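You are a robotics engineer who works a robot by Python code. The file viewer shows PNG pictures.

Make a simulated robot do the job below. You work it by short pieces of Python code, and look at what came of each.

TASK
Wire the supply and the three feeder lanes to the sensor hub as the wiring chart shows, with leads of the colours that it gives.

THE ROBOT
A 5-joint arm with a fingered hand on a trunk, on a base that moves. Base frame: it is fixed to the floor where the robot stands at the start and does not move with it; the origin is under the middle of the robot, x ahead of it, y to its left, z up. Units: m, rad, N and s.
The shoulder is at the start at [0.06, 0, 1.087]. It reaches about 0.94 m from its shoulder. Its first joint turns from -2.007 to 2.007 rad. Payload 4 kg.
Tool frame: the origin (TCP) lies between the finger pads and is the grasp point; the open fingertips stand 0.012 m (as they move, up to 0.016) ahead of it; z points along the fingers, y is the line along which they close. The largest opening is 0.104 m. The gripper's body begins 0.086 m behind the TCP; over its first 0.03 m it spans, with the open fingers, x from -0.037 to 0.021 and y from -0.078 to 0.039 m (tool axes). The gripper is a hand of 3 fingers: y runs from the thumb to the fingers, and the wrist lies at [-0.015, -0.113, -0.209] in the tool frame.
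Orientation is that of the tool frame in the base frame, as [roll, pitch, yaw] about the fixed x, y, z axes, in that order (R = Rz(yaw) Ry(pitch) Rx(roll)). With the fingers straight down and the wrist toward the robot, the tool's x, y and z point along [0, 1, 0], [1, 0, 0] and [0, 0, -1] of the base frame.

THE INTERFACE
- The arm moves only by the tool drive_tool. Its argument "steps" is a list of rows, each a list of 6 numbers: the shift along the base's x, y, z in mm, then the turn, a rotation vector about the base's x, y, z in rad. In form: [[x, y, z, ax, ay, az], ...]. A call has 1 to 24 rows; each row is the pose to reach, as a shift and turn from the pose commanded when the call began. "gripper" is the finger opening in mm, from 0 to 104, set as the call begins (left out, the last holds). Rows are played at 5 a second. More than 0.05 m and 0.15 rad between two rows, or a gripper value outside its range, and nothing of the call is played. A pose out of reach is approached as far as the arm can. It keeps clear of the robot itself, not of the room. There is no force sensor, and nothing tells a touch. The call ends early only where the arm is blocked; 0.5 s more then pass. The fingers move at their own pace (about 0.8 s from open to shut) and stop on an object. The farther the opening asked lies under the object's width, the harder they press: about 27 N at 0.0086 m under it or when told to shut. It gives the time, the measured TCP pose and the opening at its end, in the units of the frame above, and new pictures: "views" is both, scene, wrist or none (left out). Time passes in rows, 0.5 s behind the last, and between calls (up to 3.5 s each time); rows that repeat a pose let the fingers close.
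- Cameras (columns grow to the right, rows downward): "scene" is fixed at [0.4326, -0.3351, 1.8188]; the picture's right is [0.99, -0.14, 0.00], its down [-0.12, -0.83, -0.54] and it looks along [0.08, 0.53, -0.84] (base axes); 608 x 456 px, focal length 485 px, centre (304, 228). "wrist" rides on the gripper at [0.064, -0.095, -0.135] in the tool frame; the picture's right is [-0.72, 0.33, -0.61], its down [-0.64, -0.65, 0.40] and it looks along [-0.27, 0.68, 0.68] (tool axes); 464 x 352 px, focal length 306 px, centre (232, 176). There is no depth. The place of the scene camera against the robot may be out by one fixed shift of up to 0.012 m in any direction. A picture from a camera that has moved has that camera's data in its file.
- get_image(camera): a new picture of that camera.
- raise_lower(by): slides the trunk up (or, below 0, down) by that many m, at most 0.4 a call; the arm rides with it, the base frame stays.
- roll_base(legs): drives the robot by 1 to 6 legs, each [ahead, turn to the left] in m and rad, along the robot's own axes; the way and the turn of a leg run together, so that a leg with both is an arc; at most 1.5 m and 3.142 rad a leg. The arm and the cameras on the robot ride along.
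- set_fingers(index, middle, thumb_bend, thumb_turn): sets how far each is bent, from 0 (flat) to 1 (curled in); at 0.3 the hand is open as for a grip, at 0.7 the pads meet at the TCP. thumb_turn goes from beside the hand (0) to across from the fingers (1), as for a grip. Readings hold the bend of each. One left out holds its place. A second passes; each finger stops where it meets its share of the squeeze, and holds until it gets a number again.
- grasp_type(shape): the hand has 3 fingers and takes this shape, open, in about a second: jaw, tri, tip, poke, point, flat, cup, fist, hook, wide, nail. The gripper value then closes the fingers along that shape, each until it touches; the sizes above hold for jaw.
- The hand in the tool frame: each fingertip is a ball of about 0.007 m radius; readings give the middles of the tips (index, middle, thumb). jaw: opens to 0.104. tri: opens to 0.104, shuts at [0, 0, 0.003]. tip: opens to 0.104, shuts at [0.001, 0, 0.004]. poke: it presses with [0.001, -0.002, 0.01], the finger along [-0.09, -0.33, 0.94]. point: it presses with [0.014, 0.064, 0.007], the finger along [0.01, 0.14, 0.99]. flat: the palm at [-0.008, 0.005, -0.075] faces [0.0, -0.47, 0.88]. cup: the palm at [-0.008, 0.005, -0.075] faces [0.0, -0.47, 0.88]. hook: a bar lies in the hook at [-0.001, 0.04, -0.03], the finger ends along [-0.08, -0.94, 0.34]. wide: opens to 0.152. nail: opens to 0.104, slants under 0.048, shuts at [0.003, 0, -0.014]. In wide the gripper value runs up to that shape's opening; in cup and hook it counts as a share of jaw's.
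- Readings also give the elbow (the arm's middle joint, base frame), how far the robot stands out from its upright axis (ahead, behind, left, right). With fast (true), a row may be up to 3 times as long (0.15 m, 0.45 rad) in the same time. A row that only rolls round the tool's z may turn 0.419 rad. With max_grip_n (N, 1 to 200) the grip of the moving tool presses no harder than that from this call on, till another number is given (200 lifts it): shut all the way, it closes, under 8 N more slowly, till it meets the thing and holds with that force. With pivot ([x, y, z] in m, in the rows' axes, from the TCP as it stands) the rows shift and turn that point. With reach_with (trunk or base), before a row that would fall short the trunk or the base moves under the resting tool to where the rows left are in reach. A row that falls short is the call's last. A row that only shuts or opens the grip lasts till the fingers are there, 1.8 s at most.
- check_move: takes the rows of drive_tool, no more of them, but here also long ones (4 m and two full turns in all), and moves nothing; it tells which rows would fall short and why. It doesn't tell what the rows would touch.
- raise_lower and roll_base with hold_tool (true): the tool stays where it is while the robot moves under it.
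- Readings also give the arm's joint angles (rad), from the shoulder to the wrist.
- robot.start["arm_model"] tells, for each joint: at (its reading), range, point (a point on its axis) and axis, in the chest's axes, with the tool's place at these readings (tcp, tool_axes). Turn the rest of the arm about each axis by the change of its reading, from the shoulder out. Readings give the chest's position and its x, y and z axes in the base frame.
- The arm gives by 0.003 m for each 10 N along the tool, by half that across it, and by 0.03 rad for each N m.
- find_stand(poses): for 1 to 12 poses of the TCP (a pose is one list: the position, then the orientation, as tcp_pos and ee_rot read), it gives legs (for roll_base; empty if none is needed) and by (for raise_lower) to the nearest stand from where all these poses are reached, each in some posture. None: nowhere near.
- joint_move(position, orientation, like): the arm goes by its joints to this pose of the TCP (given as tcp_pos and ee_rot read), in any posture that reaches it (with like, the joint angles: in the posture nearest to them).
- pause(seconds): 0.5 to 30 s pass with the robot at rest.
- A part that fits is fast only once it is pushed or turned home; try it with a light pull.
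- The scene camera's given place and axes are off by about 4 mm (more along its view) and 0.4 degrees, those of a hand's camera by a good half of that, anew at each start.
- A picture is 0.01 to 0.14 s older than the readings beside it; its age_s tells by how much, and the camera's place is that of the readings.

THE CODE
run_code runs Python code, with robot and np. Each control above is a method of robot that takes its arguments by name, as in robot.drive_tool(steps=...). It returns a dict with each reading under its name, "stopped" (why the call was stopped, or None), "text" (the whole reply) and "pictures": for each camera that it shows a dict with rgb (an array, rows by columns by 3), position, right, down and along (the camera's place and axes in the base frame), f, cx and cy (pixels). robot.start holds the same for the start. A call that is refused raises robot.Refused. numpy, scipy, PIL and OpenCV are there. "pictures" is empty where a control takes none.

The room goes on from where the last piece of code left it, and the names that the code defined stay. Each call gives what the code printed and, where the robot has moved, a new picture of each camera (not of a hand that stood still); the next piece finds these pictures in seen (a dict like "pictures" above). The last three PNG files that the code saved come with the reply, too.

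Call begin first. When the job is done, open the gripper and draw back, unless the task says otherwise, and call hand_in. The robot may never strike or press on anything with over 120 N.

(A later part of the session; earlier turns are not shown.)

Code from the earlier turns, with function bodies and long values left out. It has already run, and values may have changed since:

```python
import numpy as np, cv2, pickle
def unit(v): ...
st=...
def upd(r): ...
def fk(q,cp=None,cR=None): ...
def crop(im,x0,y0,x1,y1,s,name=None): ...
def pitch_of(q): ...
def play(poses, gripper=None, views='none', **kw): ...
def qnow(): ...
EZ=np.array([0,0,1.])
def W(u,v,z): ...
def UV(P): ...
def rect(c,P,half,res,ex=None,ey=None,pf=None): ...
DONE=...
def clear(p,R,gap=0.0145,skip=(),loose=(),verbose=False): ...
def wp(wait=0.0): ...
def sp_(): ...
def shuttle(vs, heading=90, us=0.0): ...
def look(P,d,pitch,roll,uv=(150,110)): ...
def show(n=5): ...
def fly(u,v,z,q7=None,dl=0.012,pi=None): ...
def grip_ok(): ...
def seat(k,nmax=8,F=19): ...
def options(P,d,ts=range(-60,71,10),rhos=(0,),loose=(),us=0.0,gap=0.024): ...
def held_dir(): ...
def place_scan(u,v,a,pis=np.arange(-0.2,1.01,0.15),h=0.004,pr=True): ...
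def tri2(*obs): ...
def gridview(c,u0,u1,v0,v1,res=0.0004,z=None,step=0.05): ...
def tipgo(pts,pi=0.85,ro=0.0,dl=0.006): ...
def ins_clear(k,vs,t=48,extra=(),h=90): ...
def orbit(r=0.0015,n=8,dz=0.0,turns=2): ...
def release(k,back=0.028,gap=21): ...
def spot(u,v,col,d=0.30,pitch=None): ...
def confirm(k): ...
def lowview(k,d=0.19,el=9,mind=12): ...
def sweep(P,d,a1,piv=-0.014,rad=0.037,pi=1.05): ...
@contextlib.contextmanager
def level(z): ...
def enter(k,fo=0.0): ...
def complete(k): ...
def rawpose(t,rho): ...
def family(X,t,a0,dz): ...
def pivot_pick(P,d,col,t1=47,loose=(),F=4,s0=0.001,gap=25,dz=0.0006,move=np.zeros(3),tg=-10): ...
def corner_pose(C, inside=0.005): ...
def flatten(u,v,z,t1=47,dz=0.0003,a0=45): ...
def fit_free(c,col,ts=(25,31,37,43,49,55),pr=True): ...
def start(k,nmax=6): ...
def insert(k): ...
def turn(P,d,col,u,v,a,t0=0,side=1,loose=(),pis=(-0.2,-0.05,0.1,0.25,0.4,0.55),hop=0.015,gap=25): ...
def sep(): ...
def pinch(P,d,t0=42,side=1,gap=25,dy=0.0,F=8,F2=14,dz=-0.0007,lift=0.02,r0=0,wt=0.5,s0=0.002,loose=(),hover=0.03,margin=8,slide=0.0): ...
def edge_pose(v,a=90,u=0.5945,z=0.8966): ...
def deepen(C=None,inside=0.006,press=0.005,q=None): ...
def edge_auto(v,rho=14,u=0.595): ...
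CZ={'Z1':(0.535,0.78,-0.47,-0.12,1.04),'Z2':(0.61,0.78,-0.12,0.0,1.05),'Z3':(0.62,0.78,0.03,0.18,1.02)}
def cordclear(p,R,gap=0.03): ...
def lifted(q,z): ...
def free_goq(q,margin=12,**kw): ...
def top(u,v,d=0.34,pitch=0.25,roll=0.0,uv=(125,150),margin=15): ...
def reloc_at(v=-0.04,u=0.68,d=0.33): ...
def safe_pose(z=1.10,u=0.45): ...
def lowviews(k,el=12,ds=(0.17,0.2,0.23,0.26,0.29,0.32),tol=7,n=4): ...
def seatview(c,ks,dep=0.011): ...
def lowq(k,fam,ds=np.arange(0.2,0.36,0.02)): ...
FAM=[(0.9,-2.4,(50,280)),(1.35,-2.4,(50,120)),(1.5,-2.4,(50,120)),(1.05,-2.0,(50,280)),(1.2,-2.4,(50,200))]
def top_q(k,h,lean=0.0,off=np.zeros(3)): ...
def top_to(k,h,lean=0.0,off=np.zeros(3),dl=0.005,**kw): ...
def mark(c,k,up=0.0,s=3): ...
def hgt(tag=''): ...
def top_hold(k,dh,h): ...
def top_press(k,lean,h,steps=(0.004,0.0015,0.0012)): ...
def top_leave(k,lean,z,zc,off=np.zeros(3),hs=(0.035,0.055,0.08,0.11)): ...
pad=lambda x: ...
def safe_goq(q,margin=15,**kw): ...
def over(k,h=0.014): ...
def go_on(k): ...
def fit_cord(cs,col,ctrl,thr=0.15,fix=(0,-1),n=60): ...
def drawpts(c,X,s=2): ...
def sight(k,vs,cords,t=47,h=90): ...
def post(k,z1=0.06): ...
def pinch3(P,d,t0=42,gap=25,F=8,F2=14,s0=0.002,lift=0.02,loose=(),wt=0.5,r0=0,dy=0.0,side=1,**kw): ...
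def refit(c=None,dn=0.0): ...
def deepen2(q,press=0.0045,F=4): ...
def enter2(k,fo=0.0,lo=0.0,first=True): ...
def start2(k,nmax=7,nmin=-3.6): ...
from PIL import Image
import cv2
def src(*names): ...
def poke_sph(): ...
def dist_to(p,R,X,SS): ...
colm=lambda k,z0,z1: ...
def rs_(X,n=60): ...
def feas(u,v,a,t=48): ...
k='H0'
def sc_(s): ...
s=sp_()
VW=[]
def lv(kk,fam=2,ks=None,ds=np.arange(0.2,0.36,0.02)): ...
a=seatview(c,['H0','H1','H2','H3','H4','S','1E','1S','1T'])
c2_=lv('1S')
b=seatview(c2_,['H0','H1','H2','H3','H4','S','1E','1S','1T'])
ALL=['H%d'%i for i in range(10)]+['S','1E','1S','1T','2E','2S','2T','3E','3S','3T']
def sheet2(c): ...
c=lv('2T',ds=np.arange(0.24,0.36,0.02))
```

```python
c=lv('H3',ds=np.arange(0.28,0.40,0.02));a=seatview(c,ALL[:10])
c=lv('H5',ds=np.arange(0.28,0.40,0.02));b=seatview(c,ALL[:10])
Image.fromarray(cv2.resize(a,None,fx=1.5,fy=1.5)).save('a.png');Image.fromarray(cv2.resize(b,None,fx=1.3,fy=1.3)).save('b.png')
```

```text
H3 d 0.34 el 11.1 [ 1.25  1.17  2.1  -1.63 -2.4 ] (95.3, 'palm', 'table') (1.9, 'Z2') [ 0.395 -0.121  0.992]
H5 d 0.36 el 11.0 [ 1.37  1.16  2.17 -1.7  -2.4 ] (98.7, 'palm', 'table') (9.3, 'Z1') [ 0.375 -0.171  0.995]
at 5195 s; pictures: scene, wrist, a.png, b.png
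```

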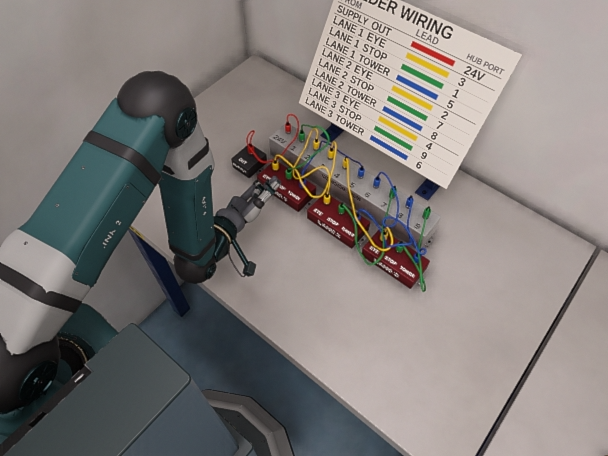

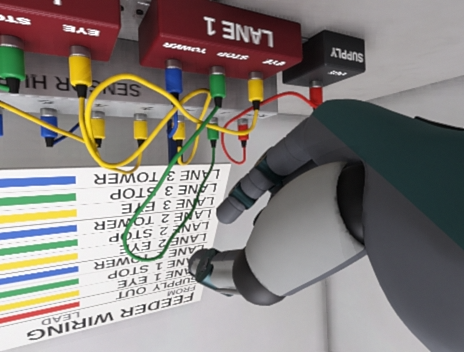

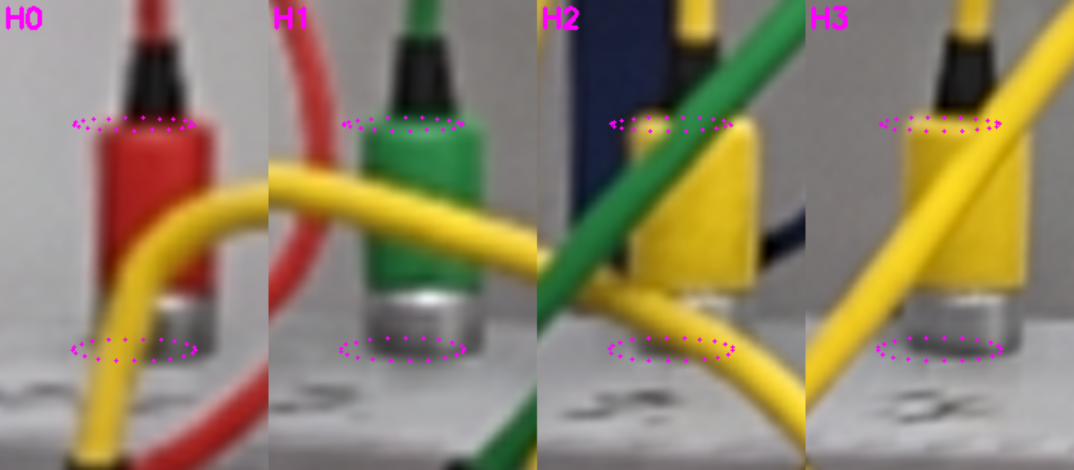

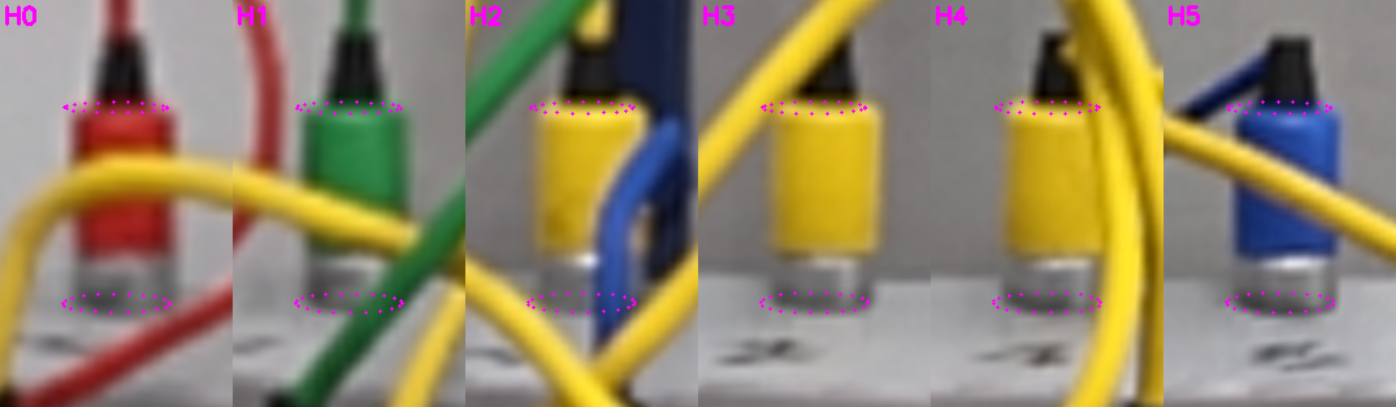

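```python
safe_pose();shuttle(-0.37,90)
c=lv('3T',ds=np.arange(0.24,0.38,0.02));Image.fromarray(sheet2(c)).save('a.png')
c=lv('H9',ds=np.arange(0.30,0.42,0.02));Image.fromarray(sheet2(c)).save('b.png')
```

```text
shoulder [ 0.0015 -0.3694  1.286 ] heading 90.2
3T d 0.30 el 11.3 [ 1.39  1.3   2.16 -1.82 -2.4 ] (59.9, 'palm', 'table') (19.1, 'Z1') [ 0.339 -0.386  0.956]
H9 d 0.38 el 11.0 [ 1.33  1.16  2.23 -1.75 -2.4 ] (102.0, 'palm', 'table') (8.6, 'Z1') [ 0.355 -0.363  0.998]
at 5216 s; pictures: scene, wrist, a.png, b.png
```

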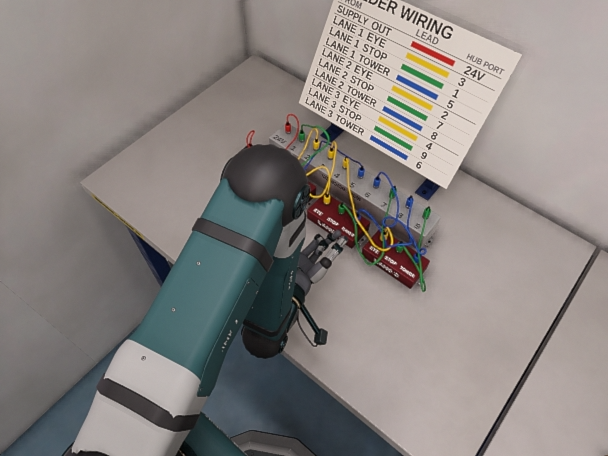

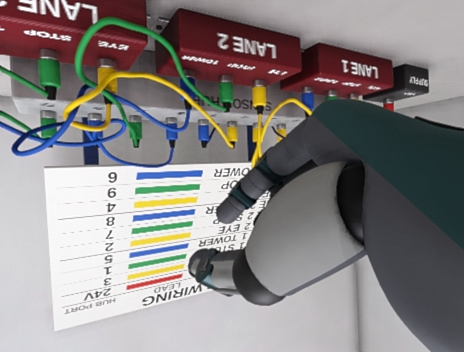

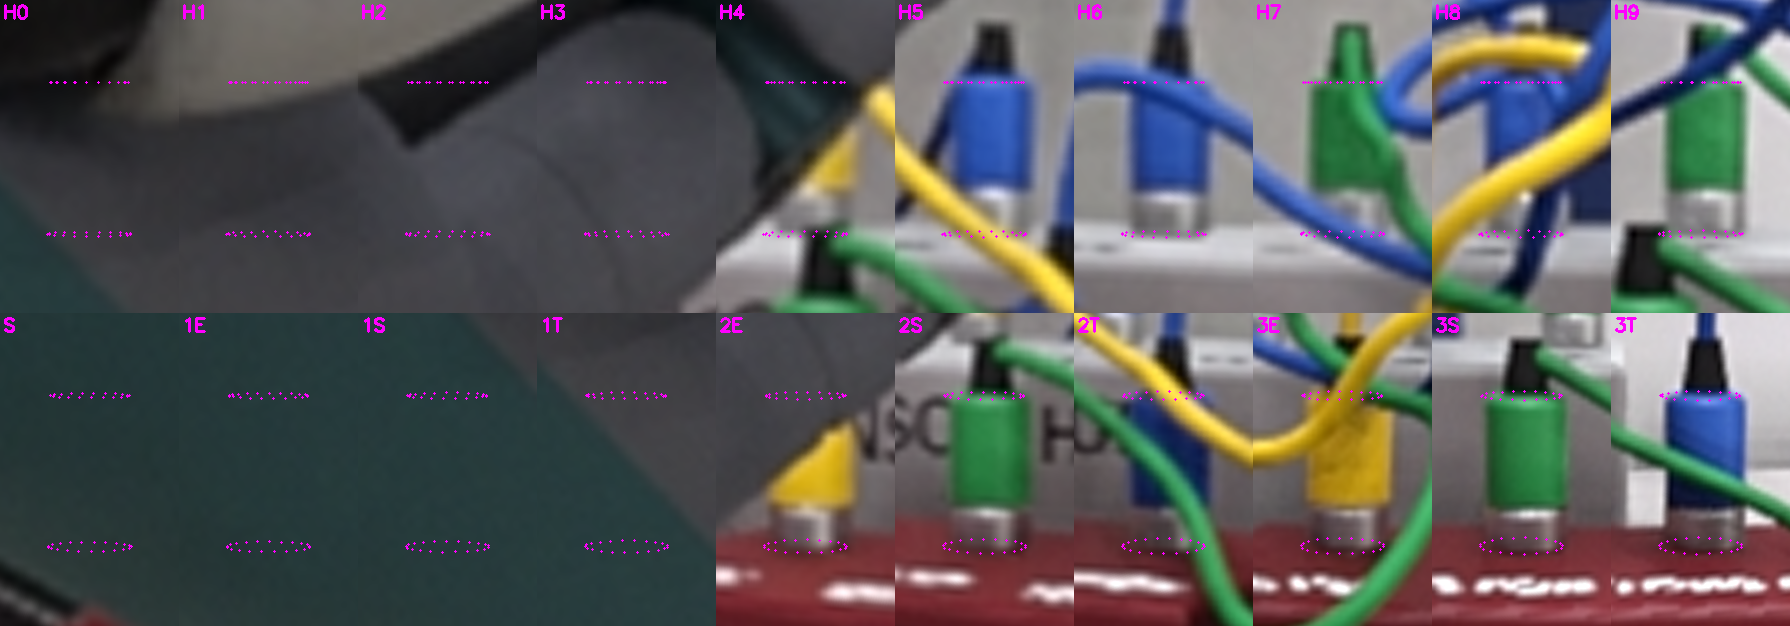

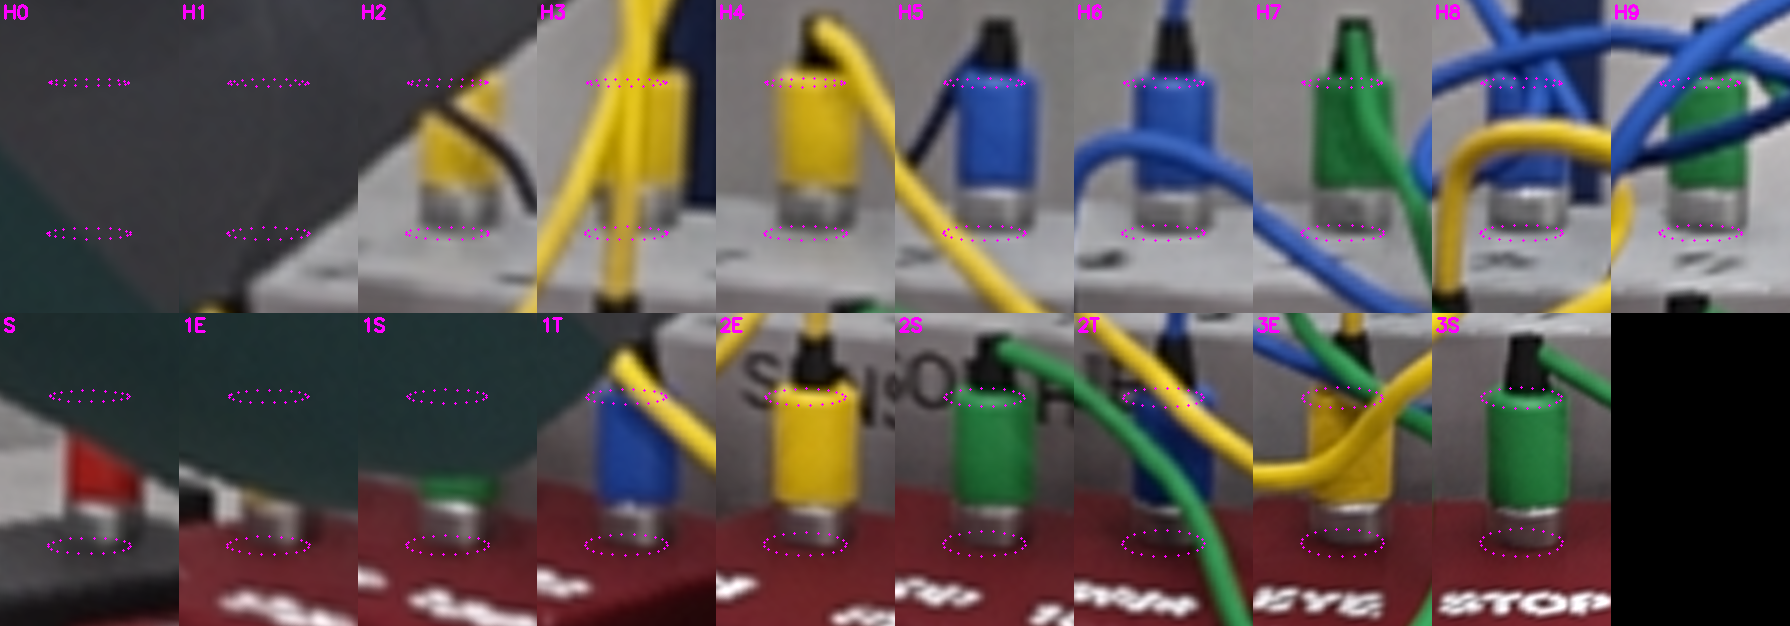

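```python
def ov(u,v,d=0.36,pitch=0.7,uv=(130,170)):
    for dd in np.arange(d,d+0.2,0.02):
        q,e=look(W(u,v,0.93),dd,pitch,0.0,uv=uv)
        if e<0.003 and cordclear(*fk(q))[0]>15 and clear(*fk(q),0.03)[0][0]>25: break
    else: raise AssertionError('no view')
    free_goq(q);return wp(0.6)
def upright(c,X,hw=(0.17,0.13),res=0.00028):
    f=unit(X-c['position']);ex=unit(np.cross(f,EZ));ey=np.cross(f,ex);return rect(c,X,hw,res,ex,ey)
safe_pose()
c=ov(0.68,-0.31,0.30,0.55);Image.fromarray(upright(c,W(0.68,-0.30,0.94))).save('a.png')
c=ov(0.68,-0.33,0.30,0.95);Image.fromarray(upright(c,W(0.68,-0.30,0.94))).save('b.png')
```

```text
at 5227 s; pictures: scene, wrist, a.png, b.png
```

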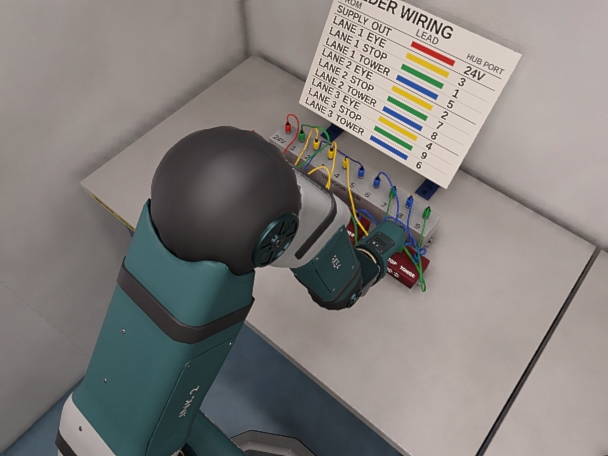

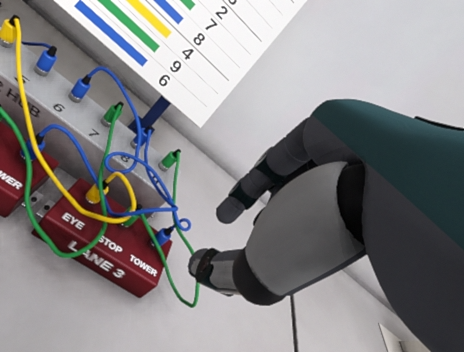

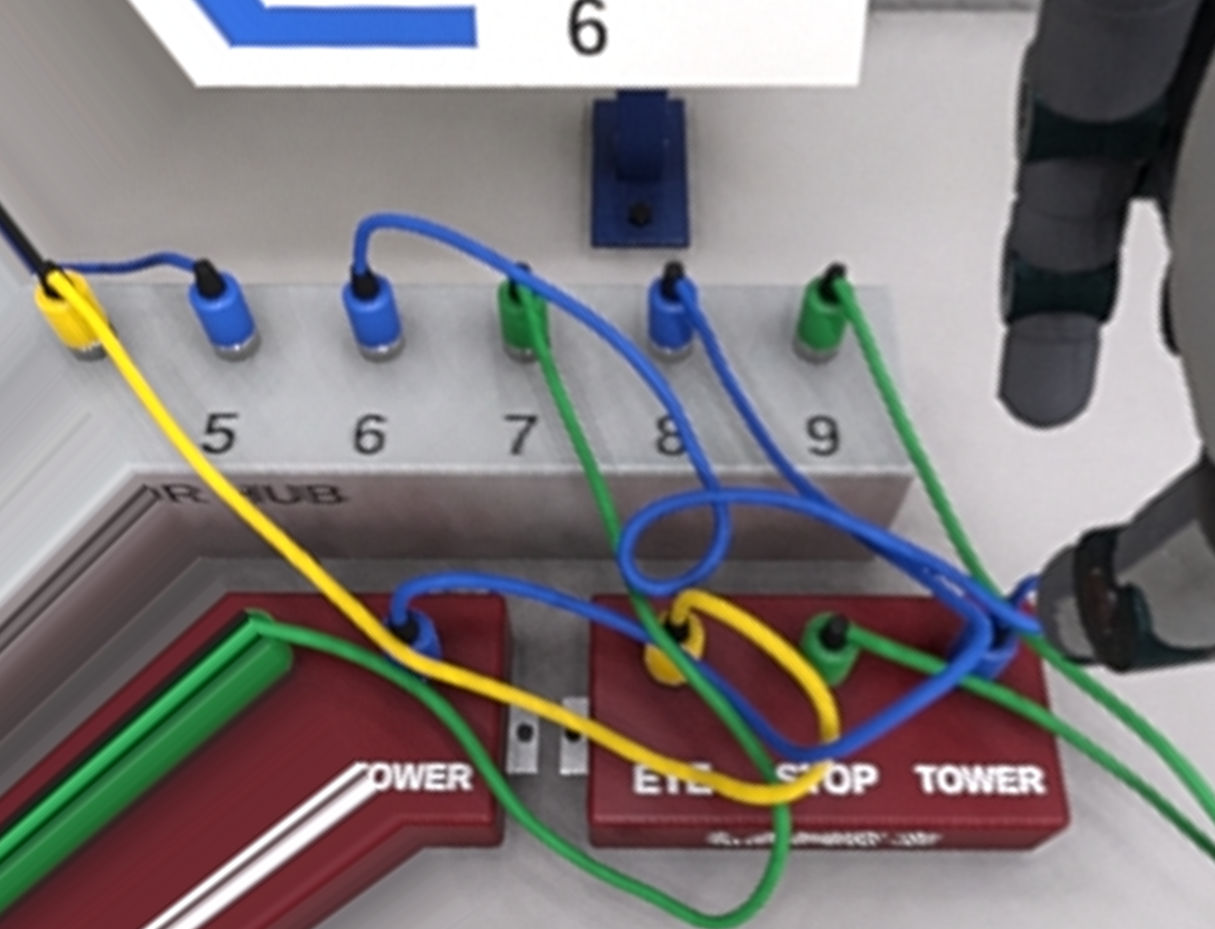

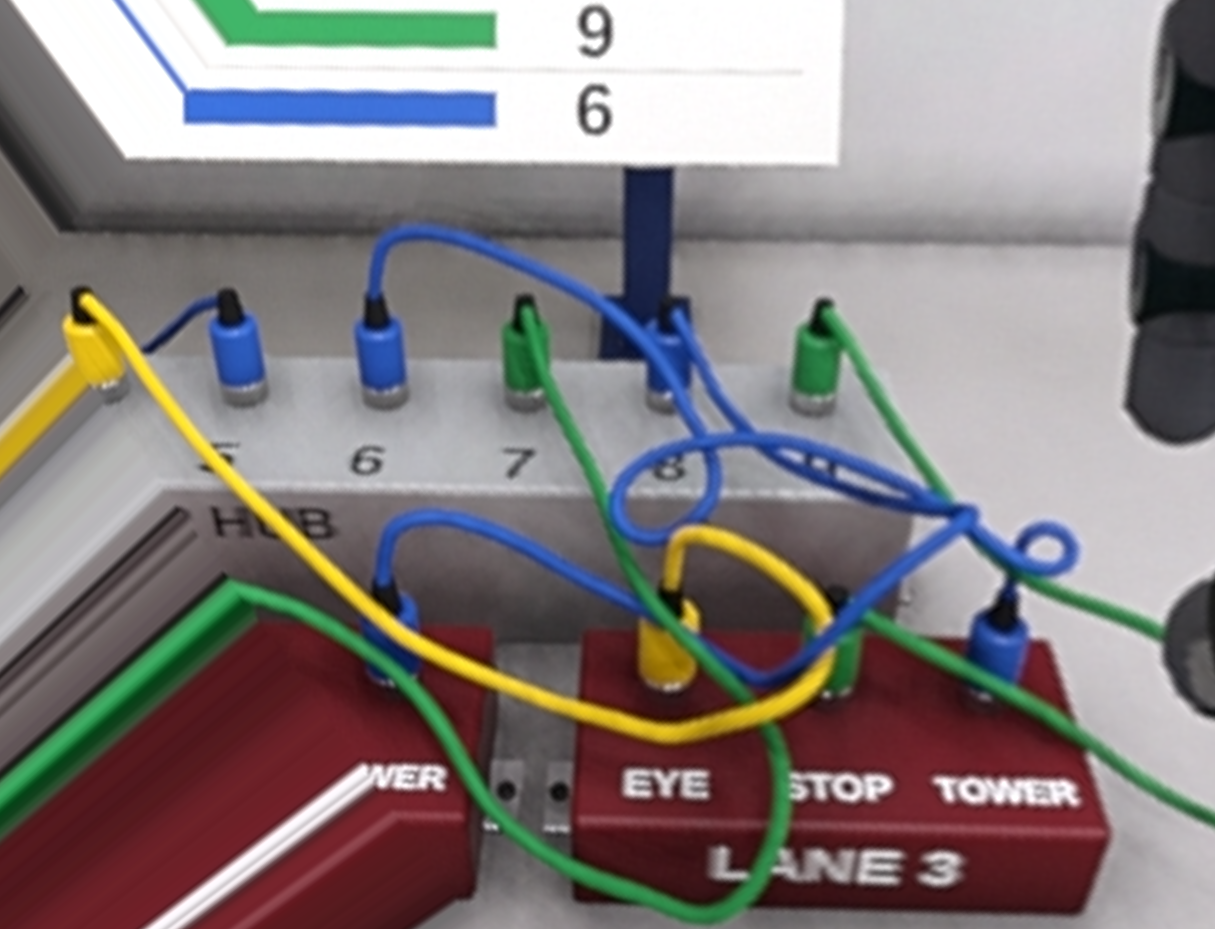

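```python
safe_pose();shuttle(-0.15,90)
c=ov(0.68,-0.055,0.34,0.6,uv=(135,150));Image.fromarray(upright(c,W(0.68,-0.05,0.95))).save('a.png')
c=ov(0.68,-0.07,0.34,1.05,uv=(135,150));Image.fromarray(upright(c,W(0.68,-0.05,0.95))).save('b.png')
```

```text
shoulder [ 0.002  -0.1477  1.2845] heading 90.0
at 5235 s; pictures: scene, wrist, a.png, b.png
```

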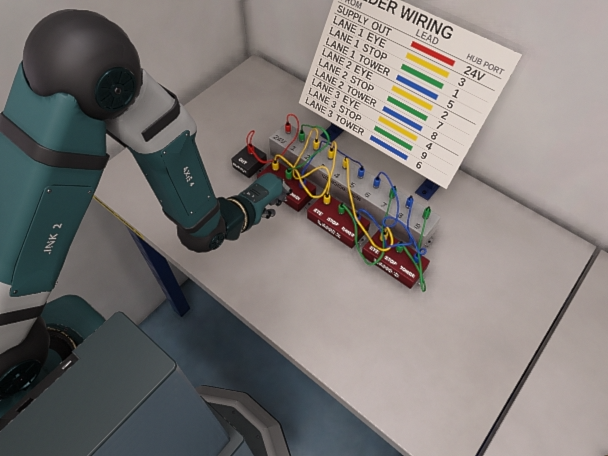

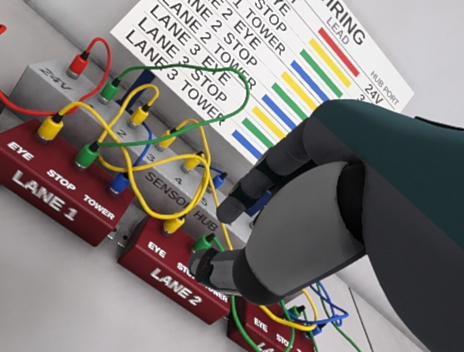

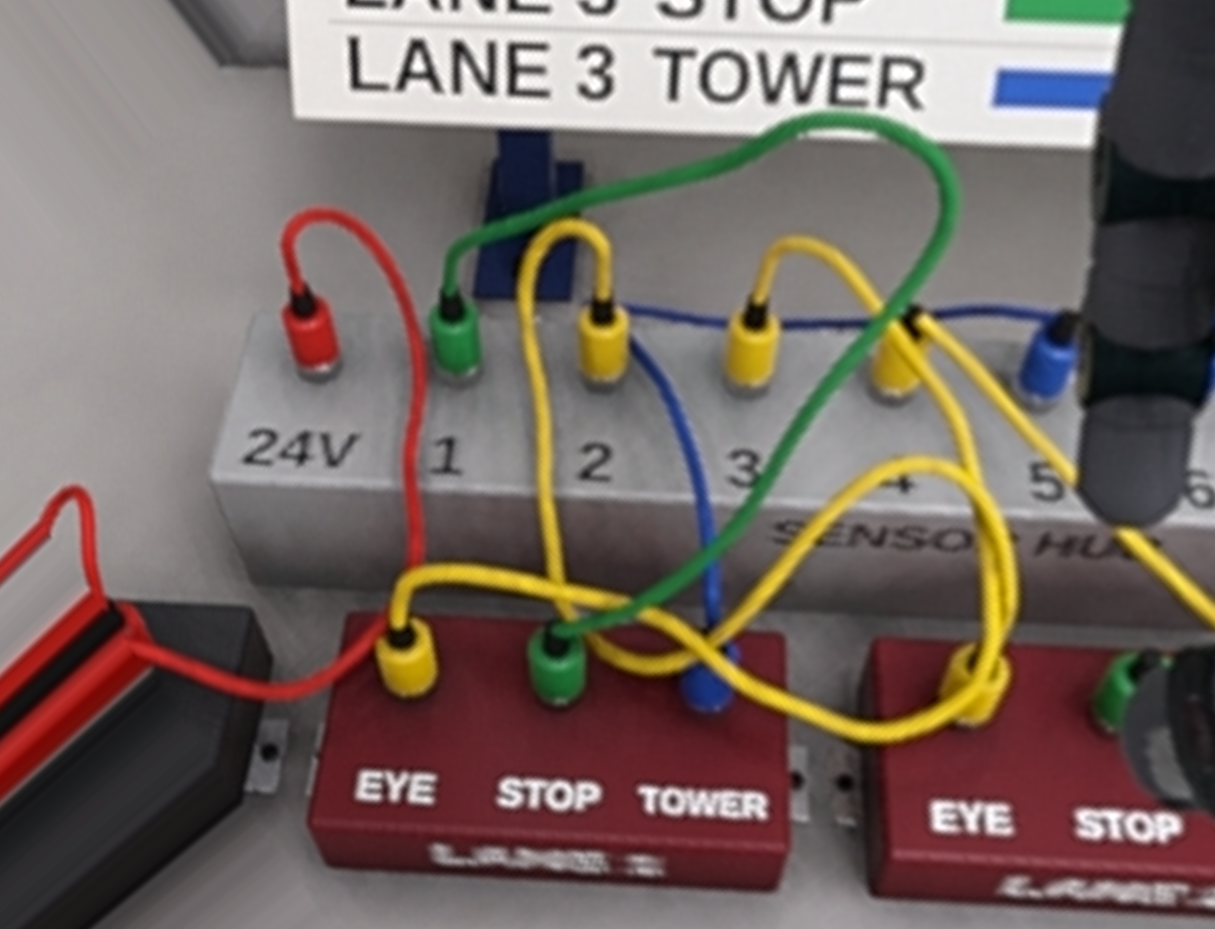

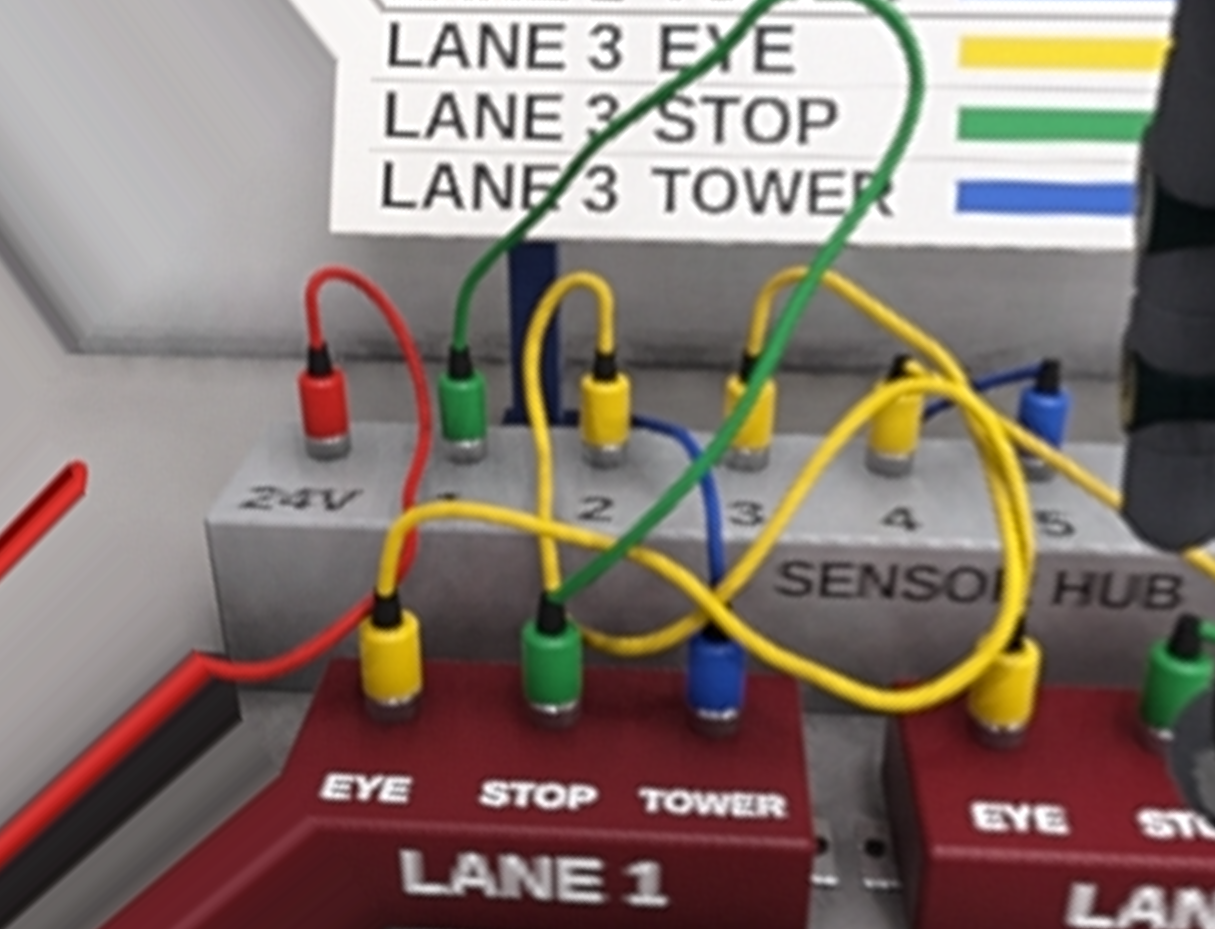

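```python
safe_pose();shuttle(-0.58,90)
c=ov(0.65,-0.14,0.28,0.9,uv=(120,150));Image.fromarray(upright(c,W(0.66,-0.13,0.95),hw=(0.11,0.09),res=0.0002)).save('a.png');print(UV(c['position']))
c=ov(0.65,-0.14,0.30,1.25,uv=(120,150));Image.fromarray(upright(c,W(0.66,-0.13,0.95),hw=(0.11,0.09),res=0.0002)).save('b.png');print(UV(c['position']))
```

```text
shoulder [ 0.0009 -0.5812  1.286 ] heading 90.1
[ 0.3997 -0.2884  1.1743]
[ 0.3244 -0.3277  1.0669]
at 5245 s; pictures: scene, wrist, a.png, b.png
```

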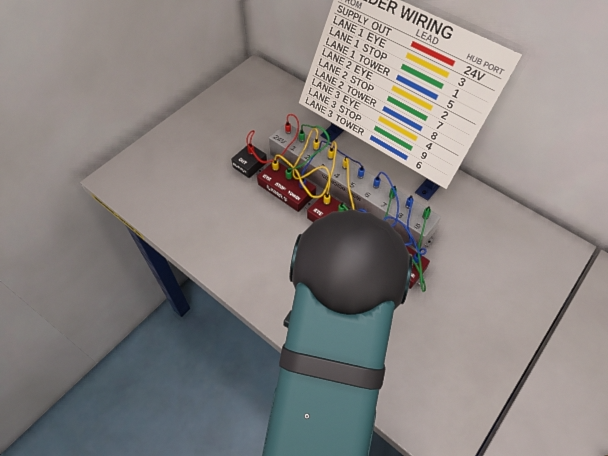

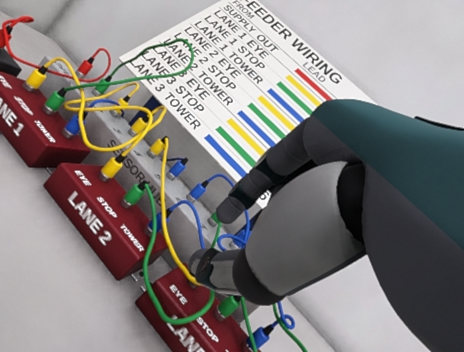

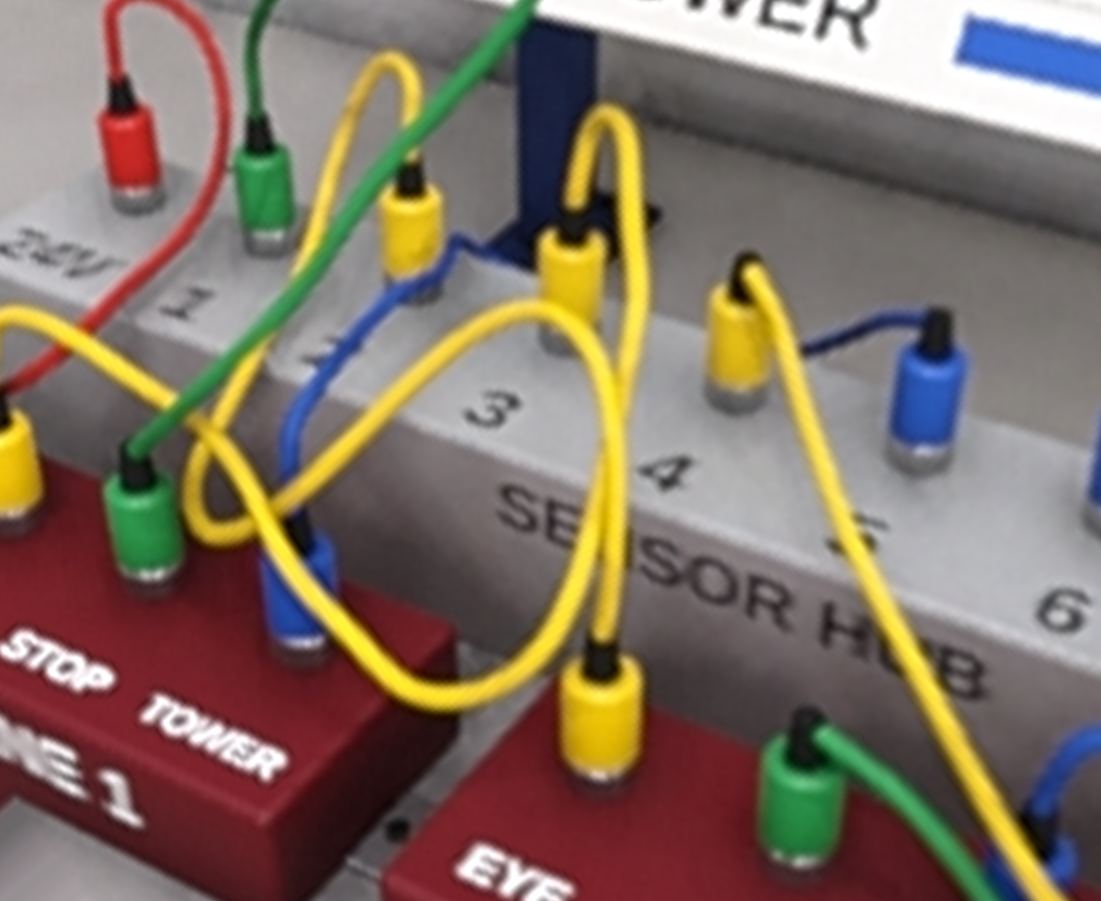

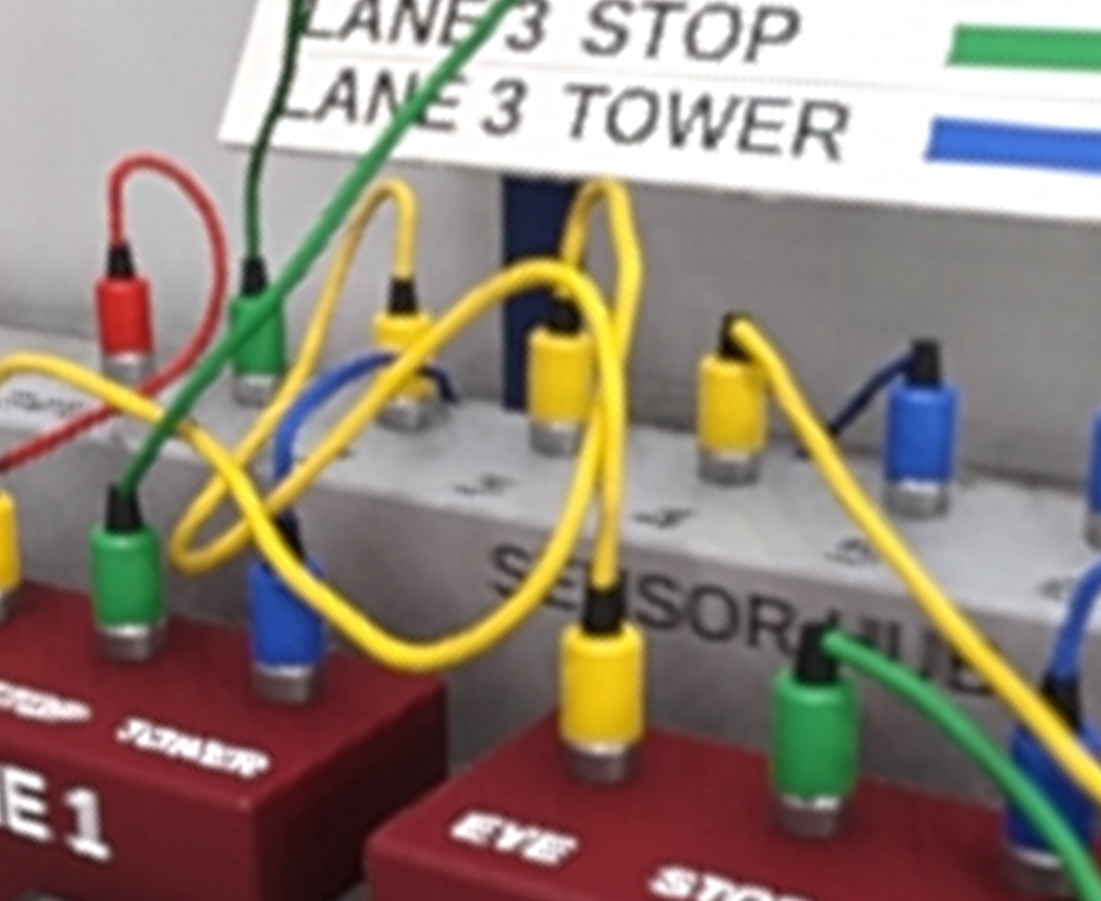

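```python
safe_pose(z=1.12,u=0.40);shuttle(-0.05,90)
upd(robot.grasp_type(shape='jaw'));play([(st.Cp,st.CR)]*4,gripper=100)
upd(robot.pause(seconds=3));print(UV(st.p),st.gap,cordclear(st.p,st.R,0.1),clear(st.p,st.R,0.1)[:1])
s=sp_();crop(s['rgb'],220,0,540,310,3.6,'a.png')
```

```text
shoulder [ 0.0013 -0.0459  1.286 ] heading 90.1
[ 0.4006 -0.0451  1.1197] 0.0979 (97.1, 'Z2') [(239.2, 'tips', 'plug1S')]
at 5256 s; pictures: scene, wrist, a.png
```

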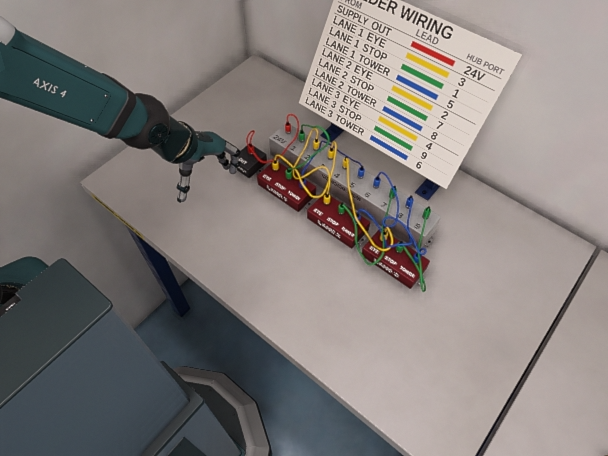

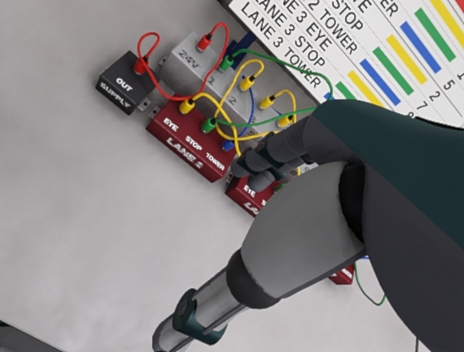

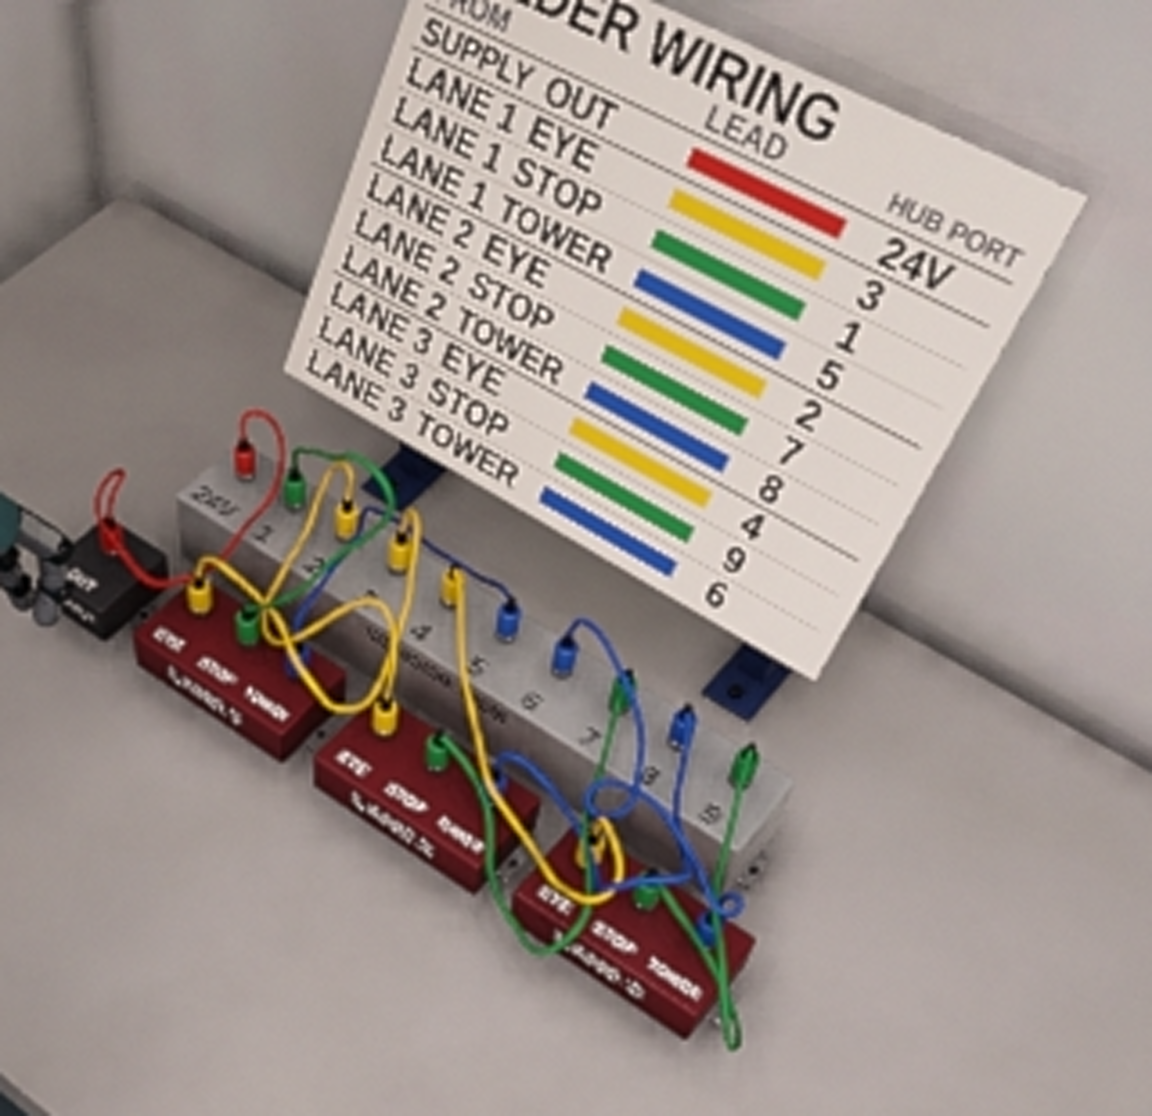

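Request:
hand_in()

```text
Handed in.
```

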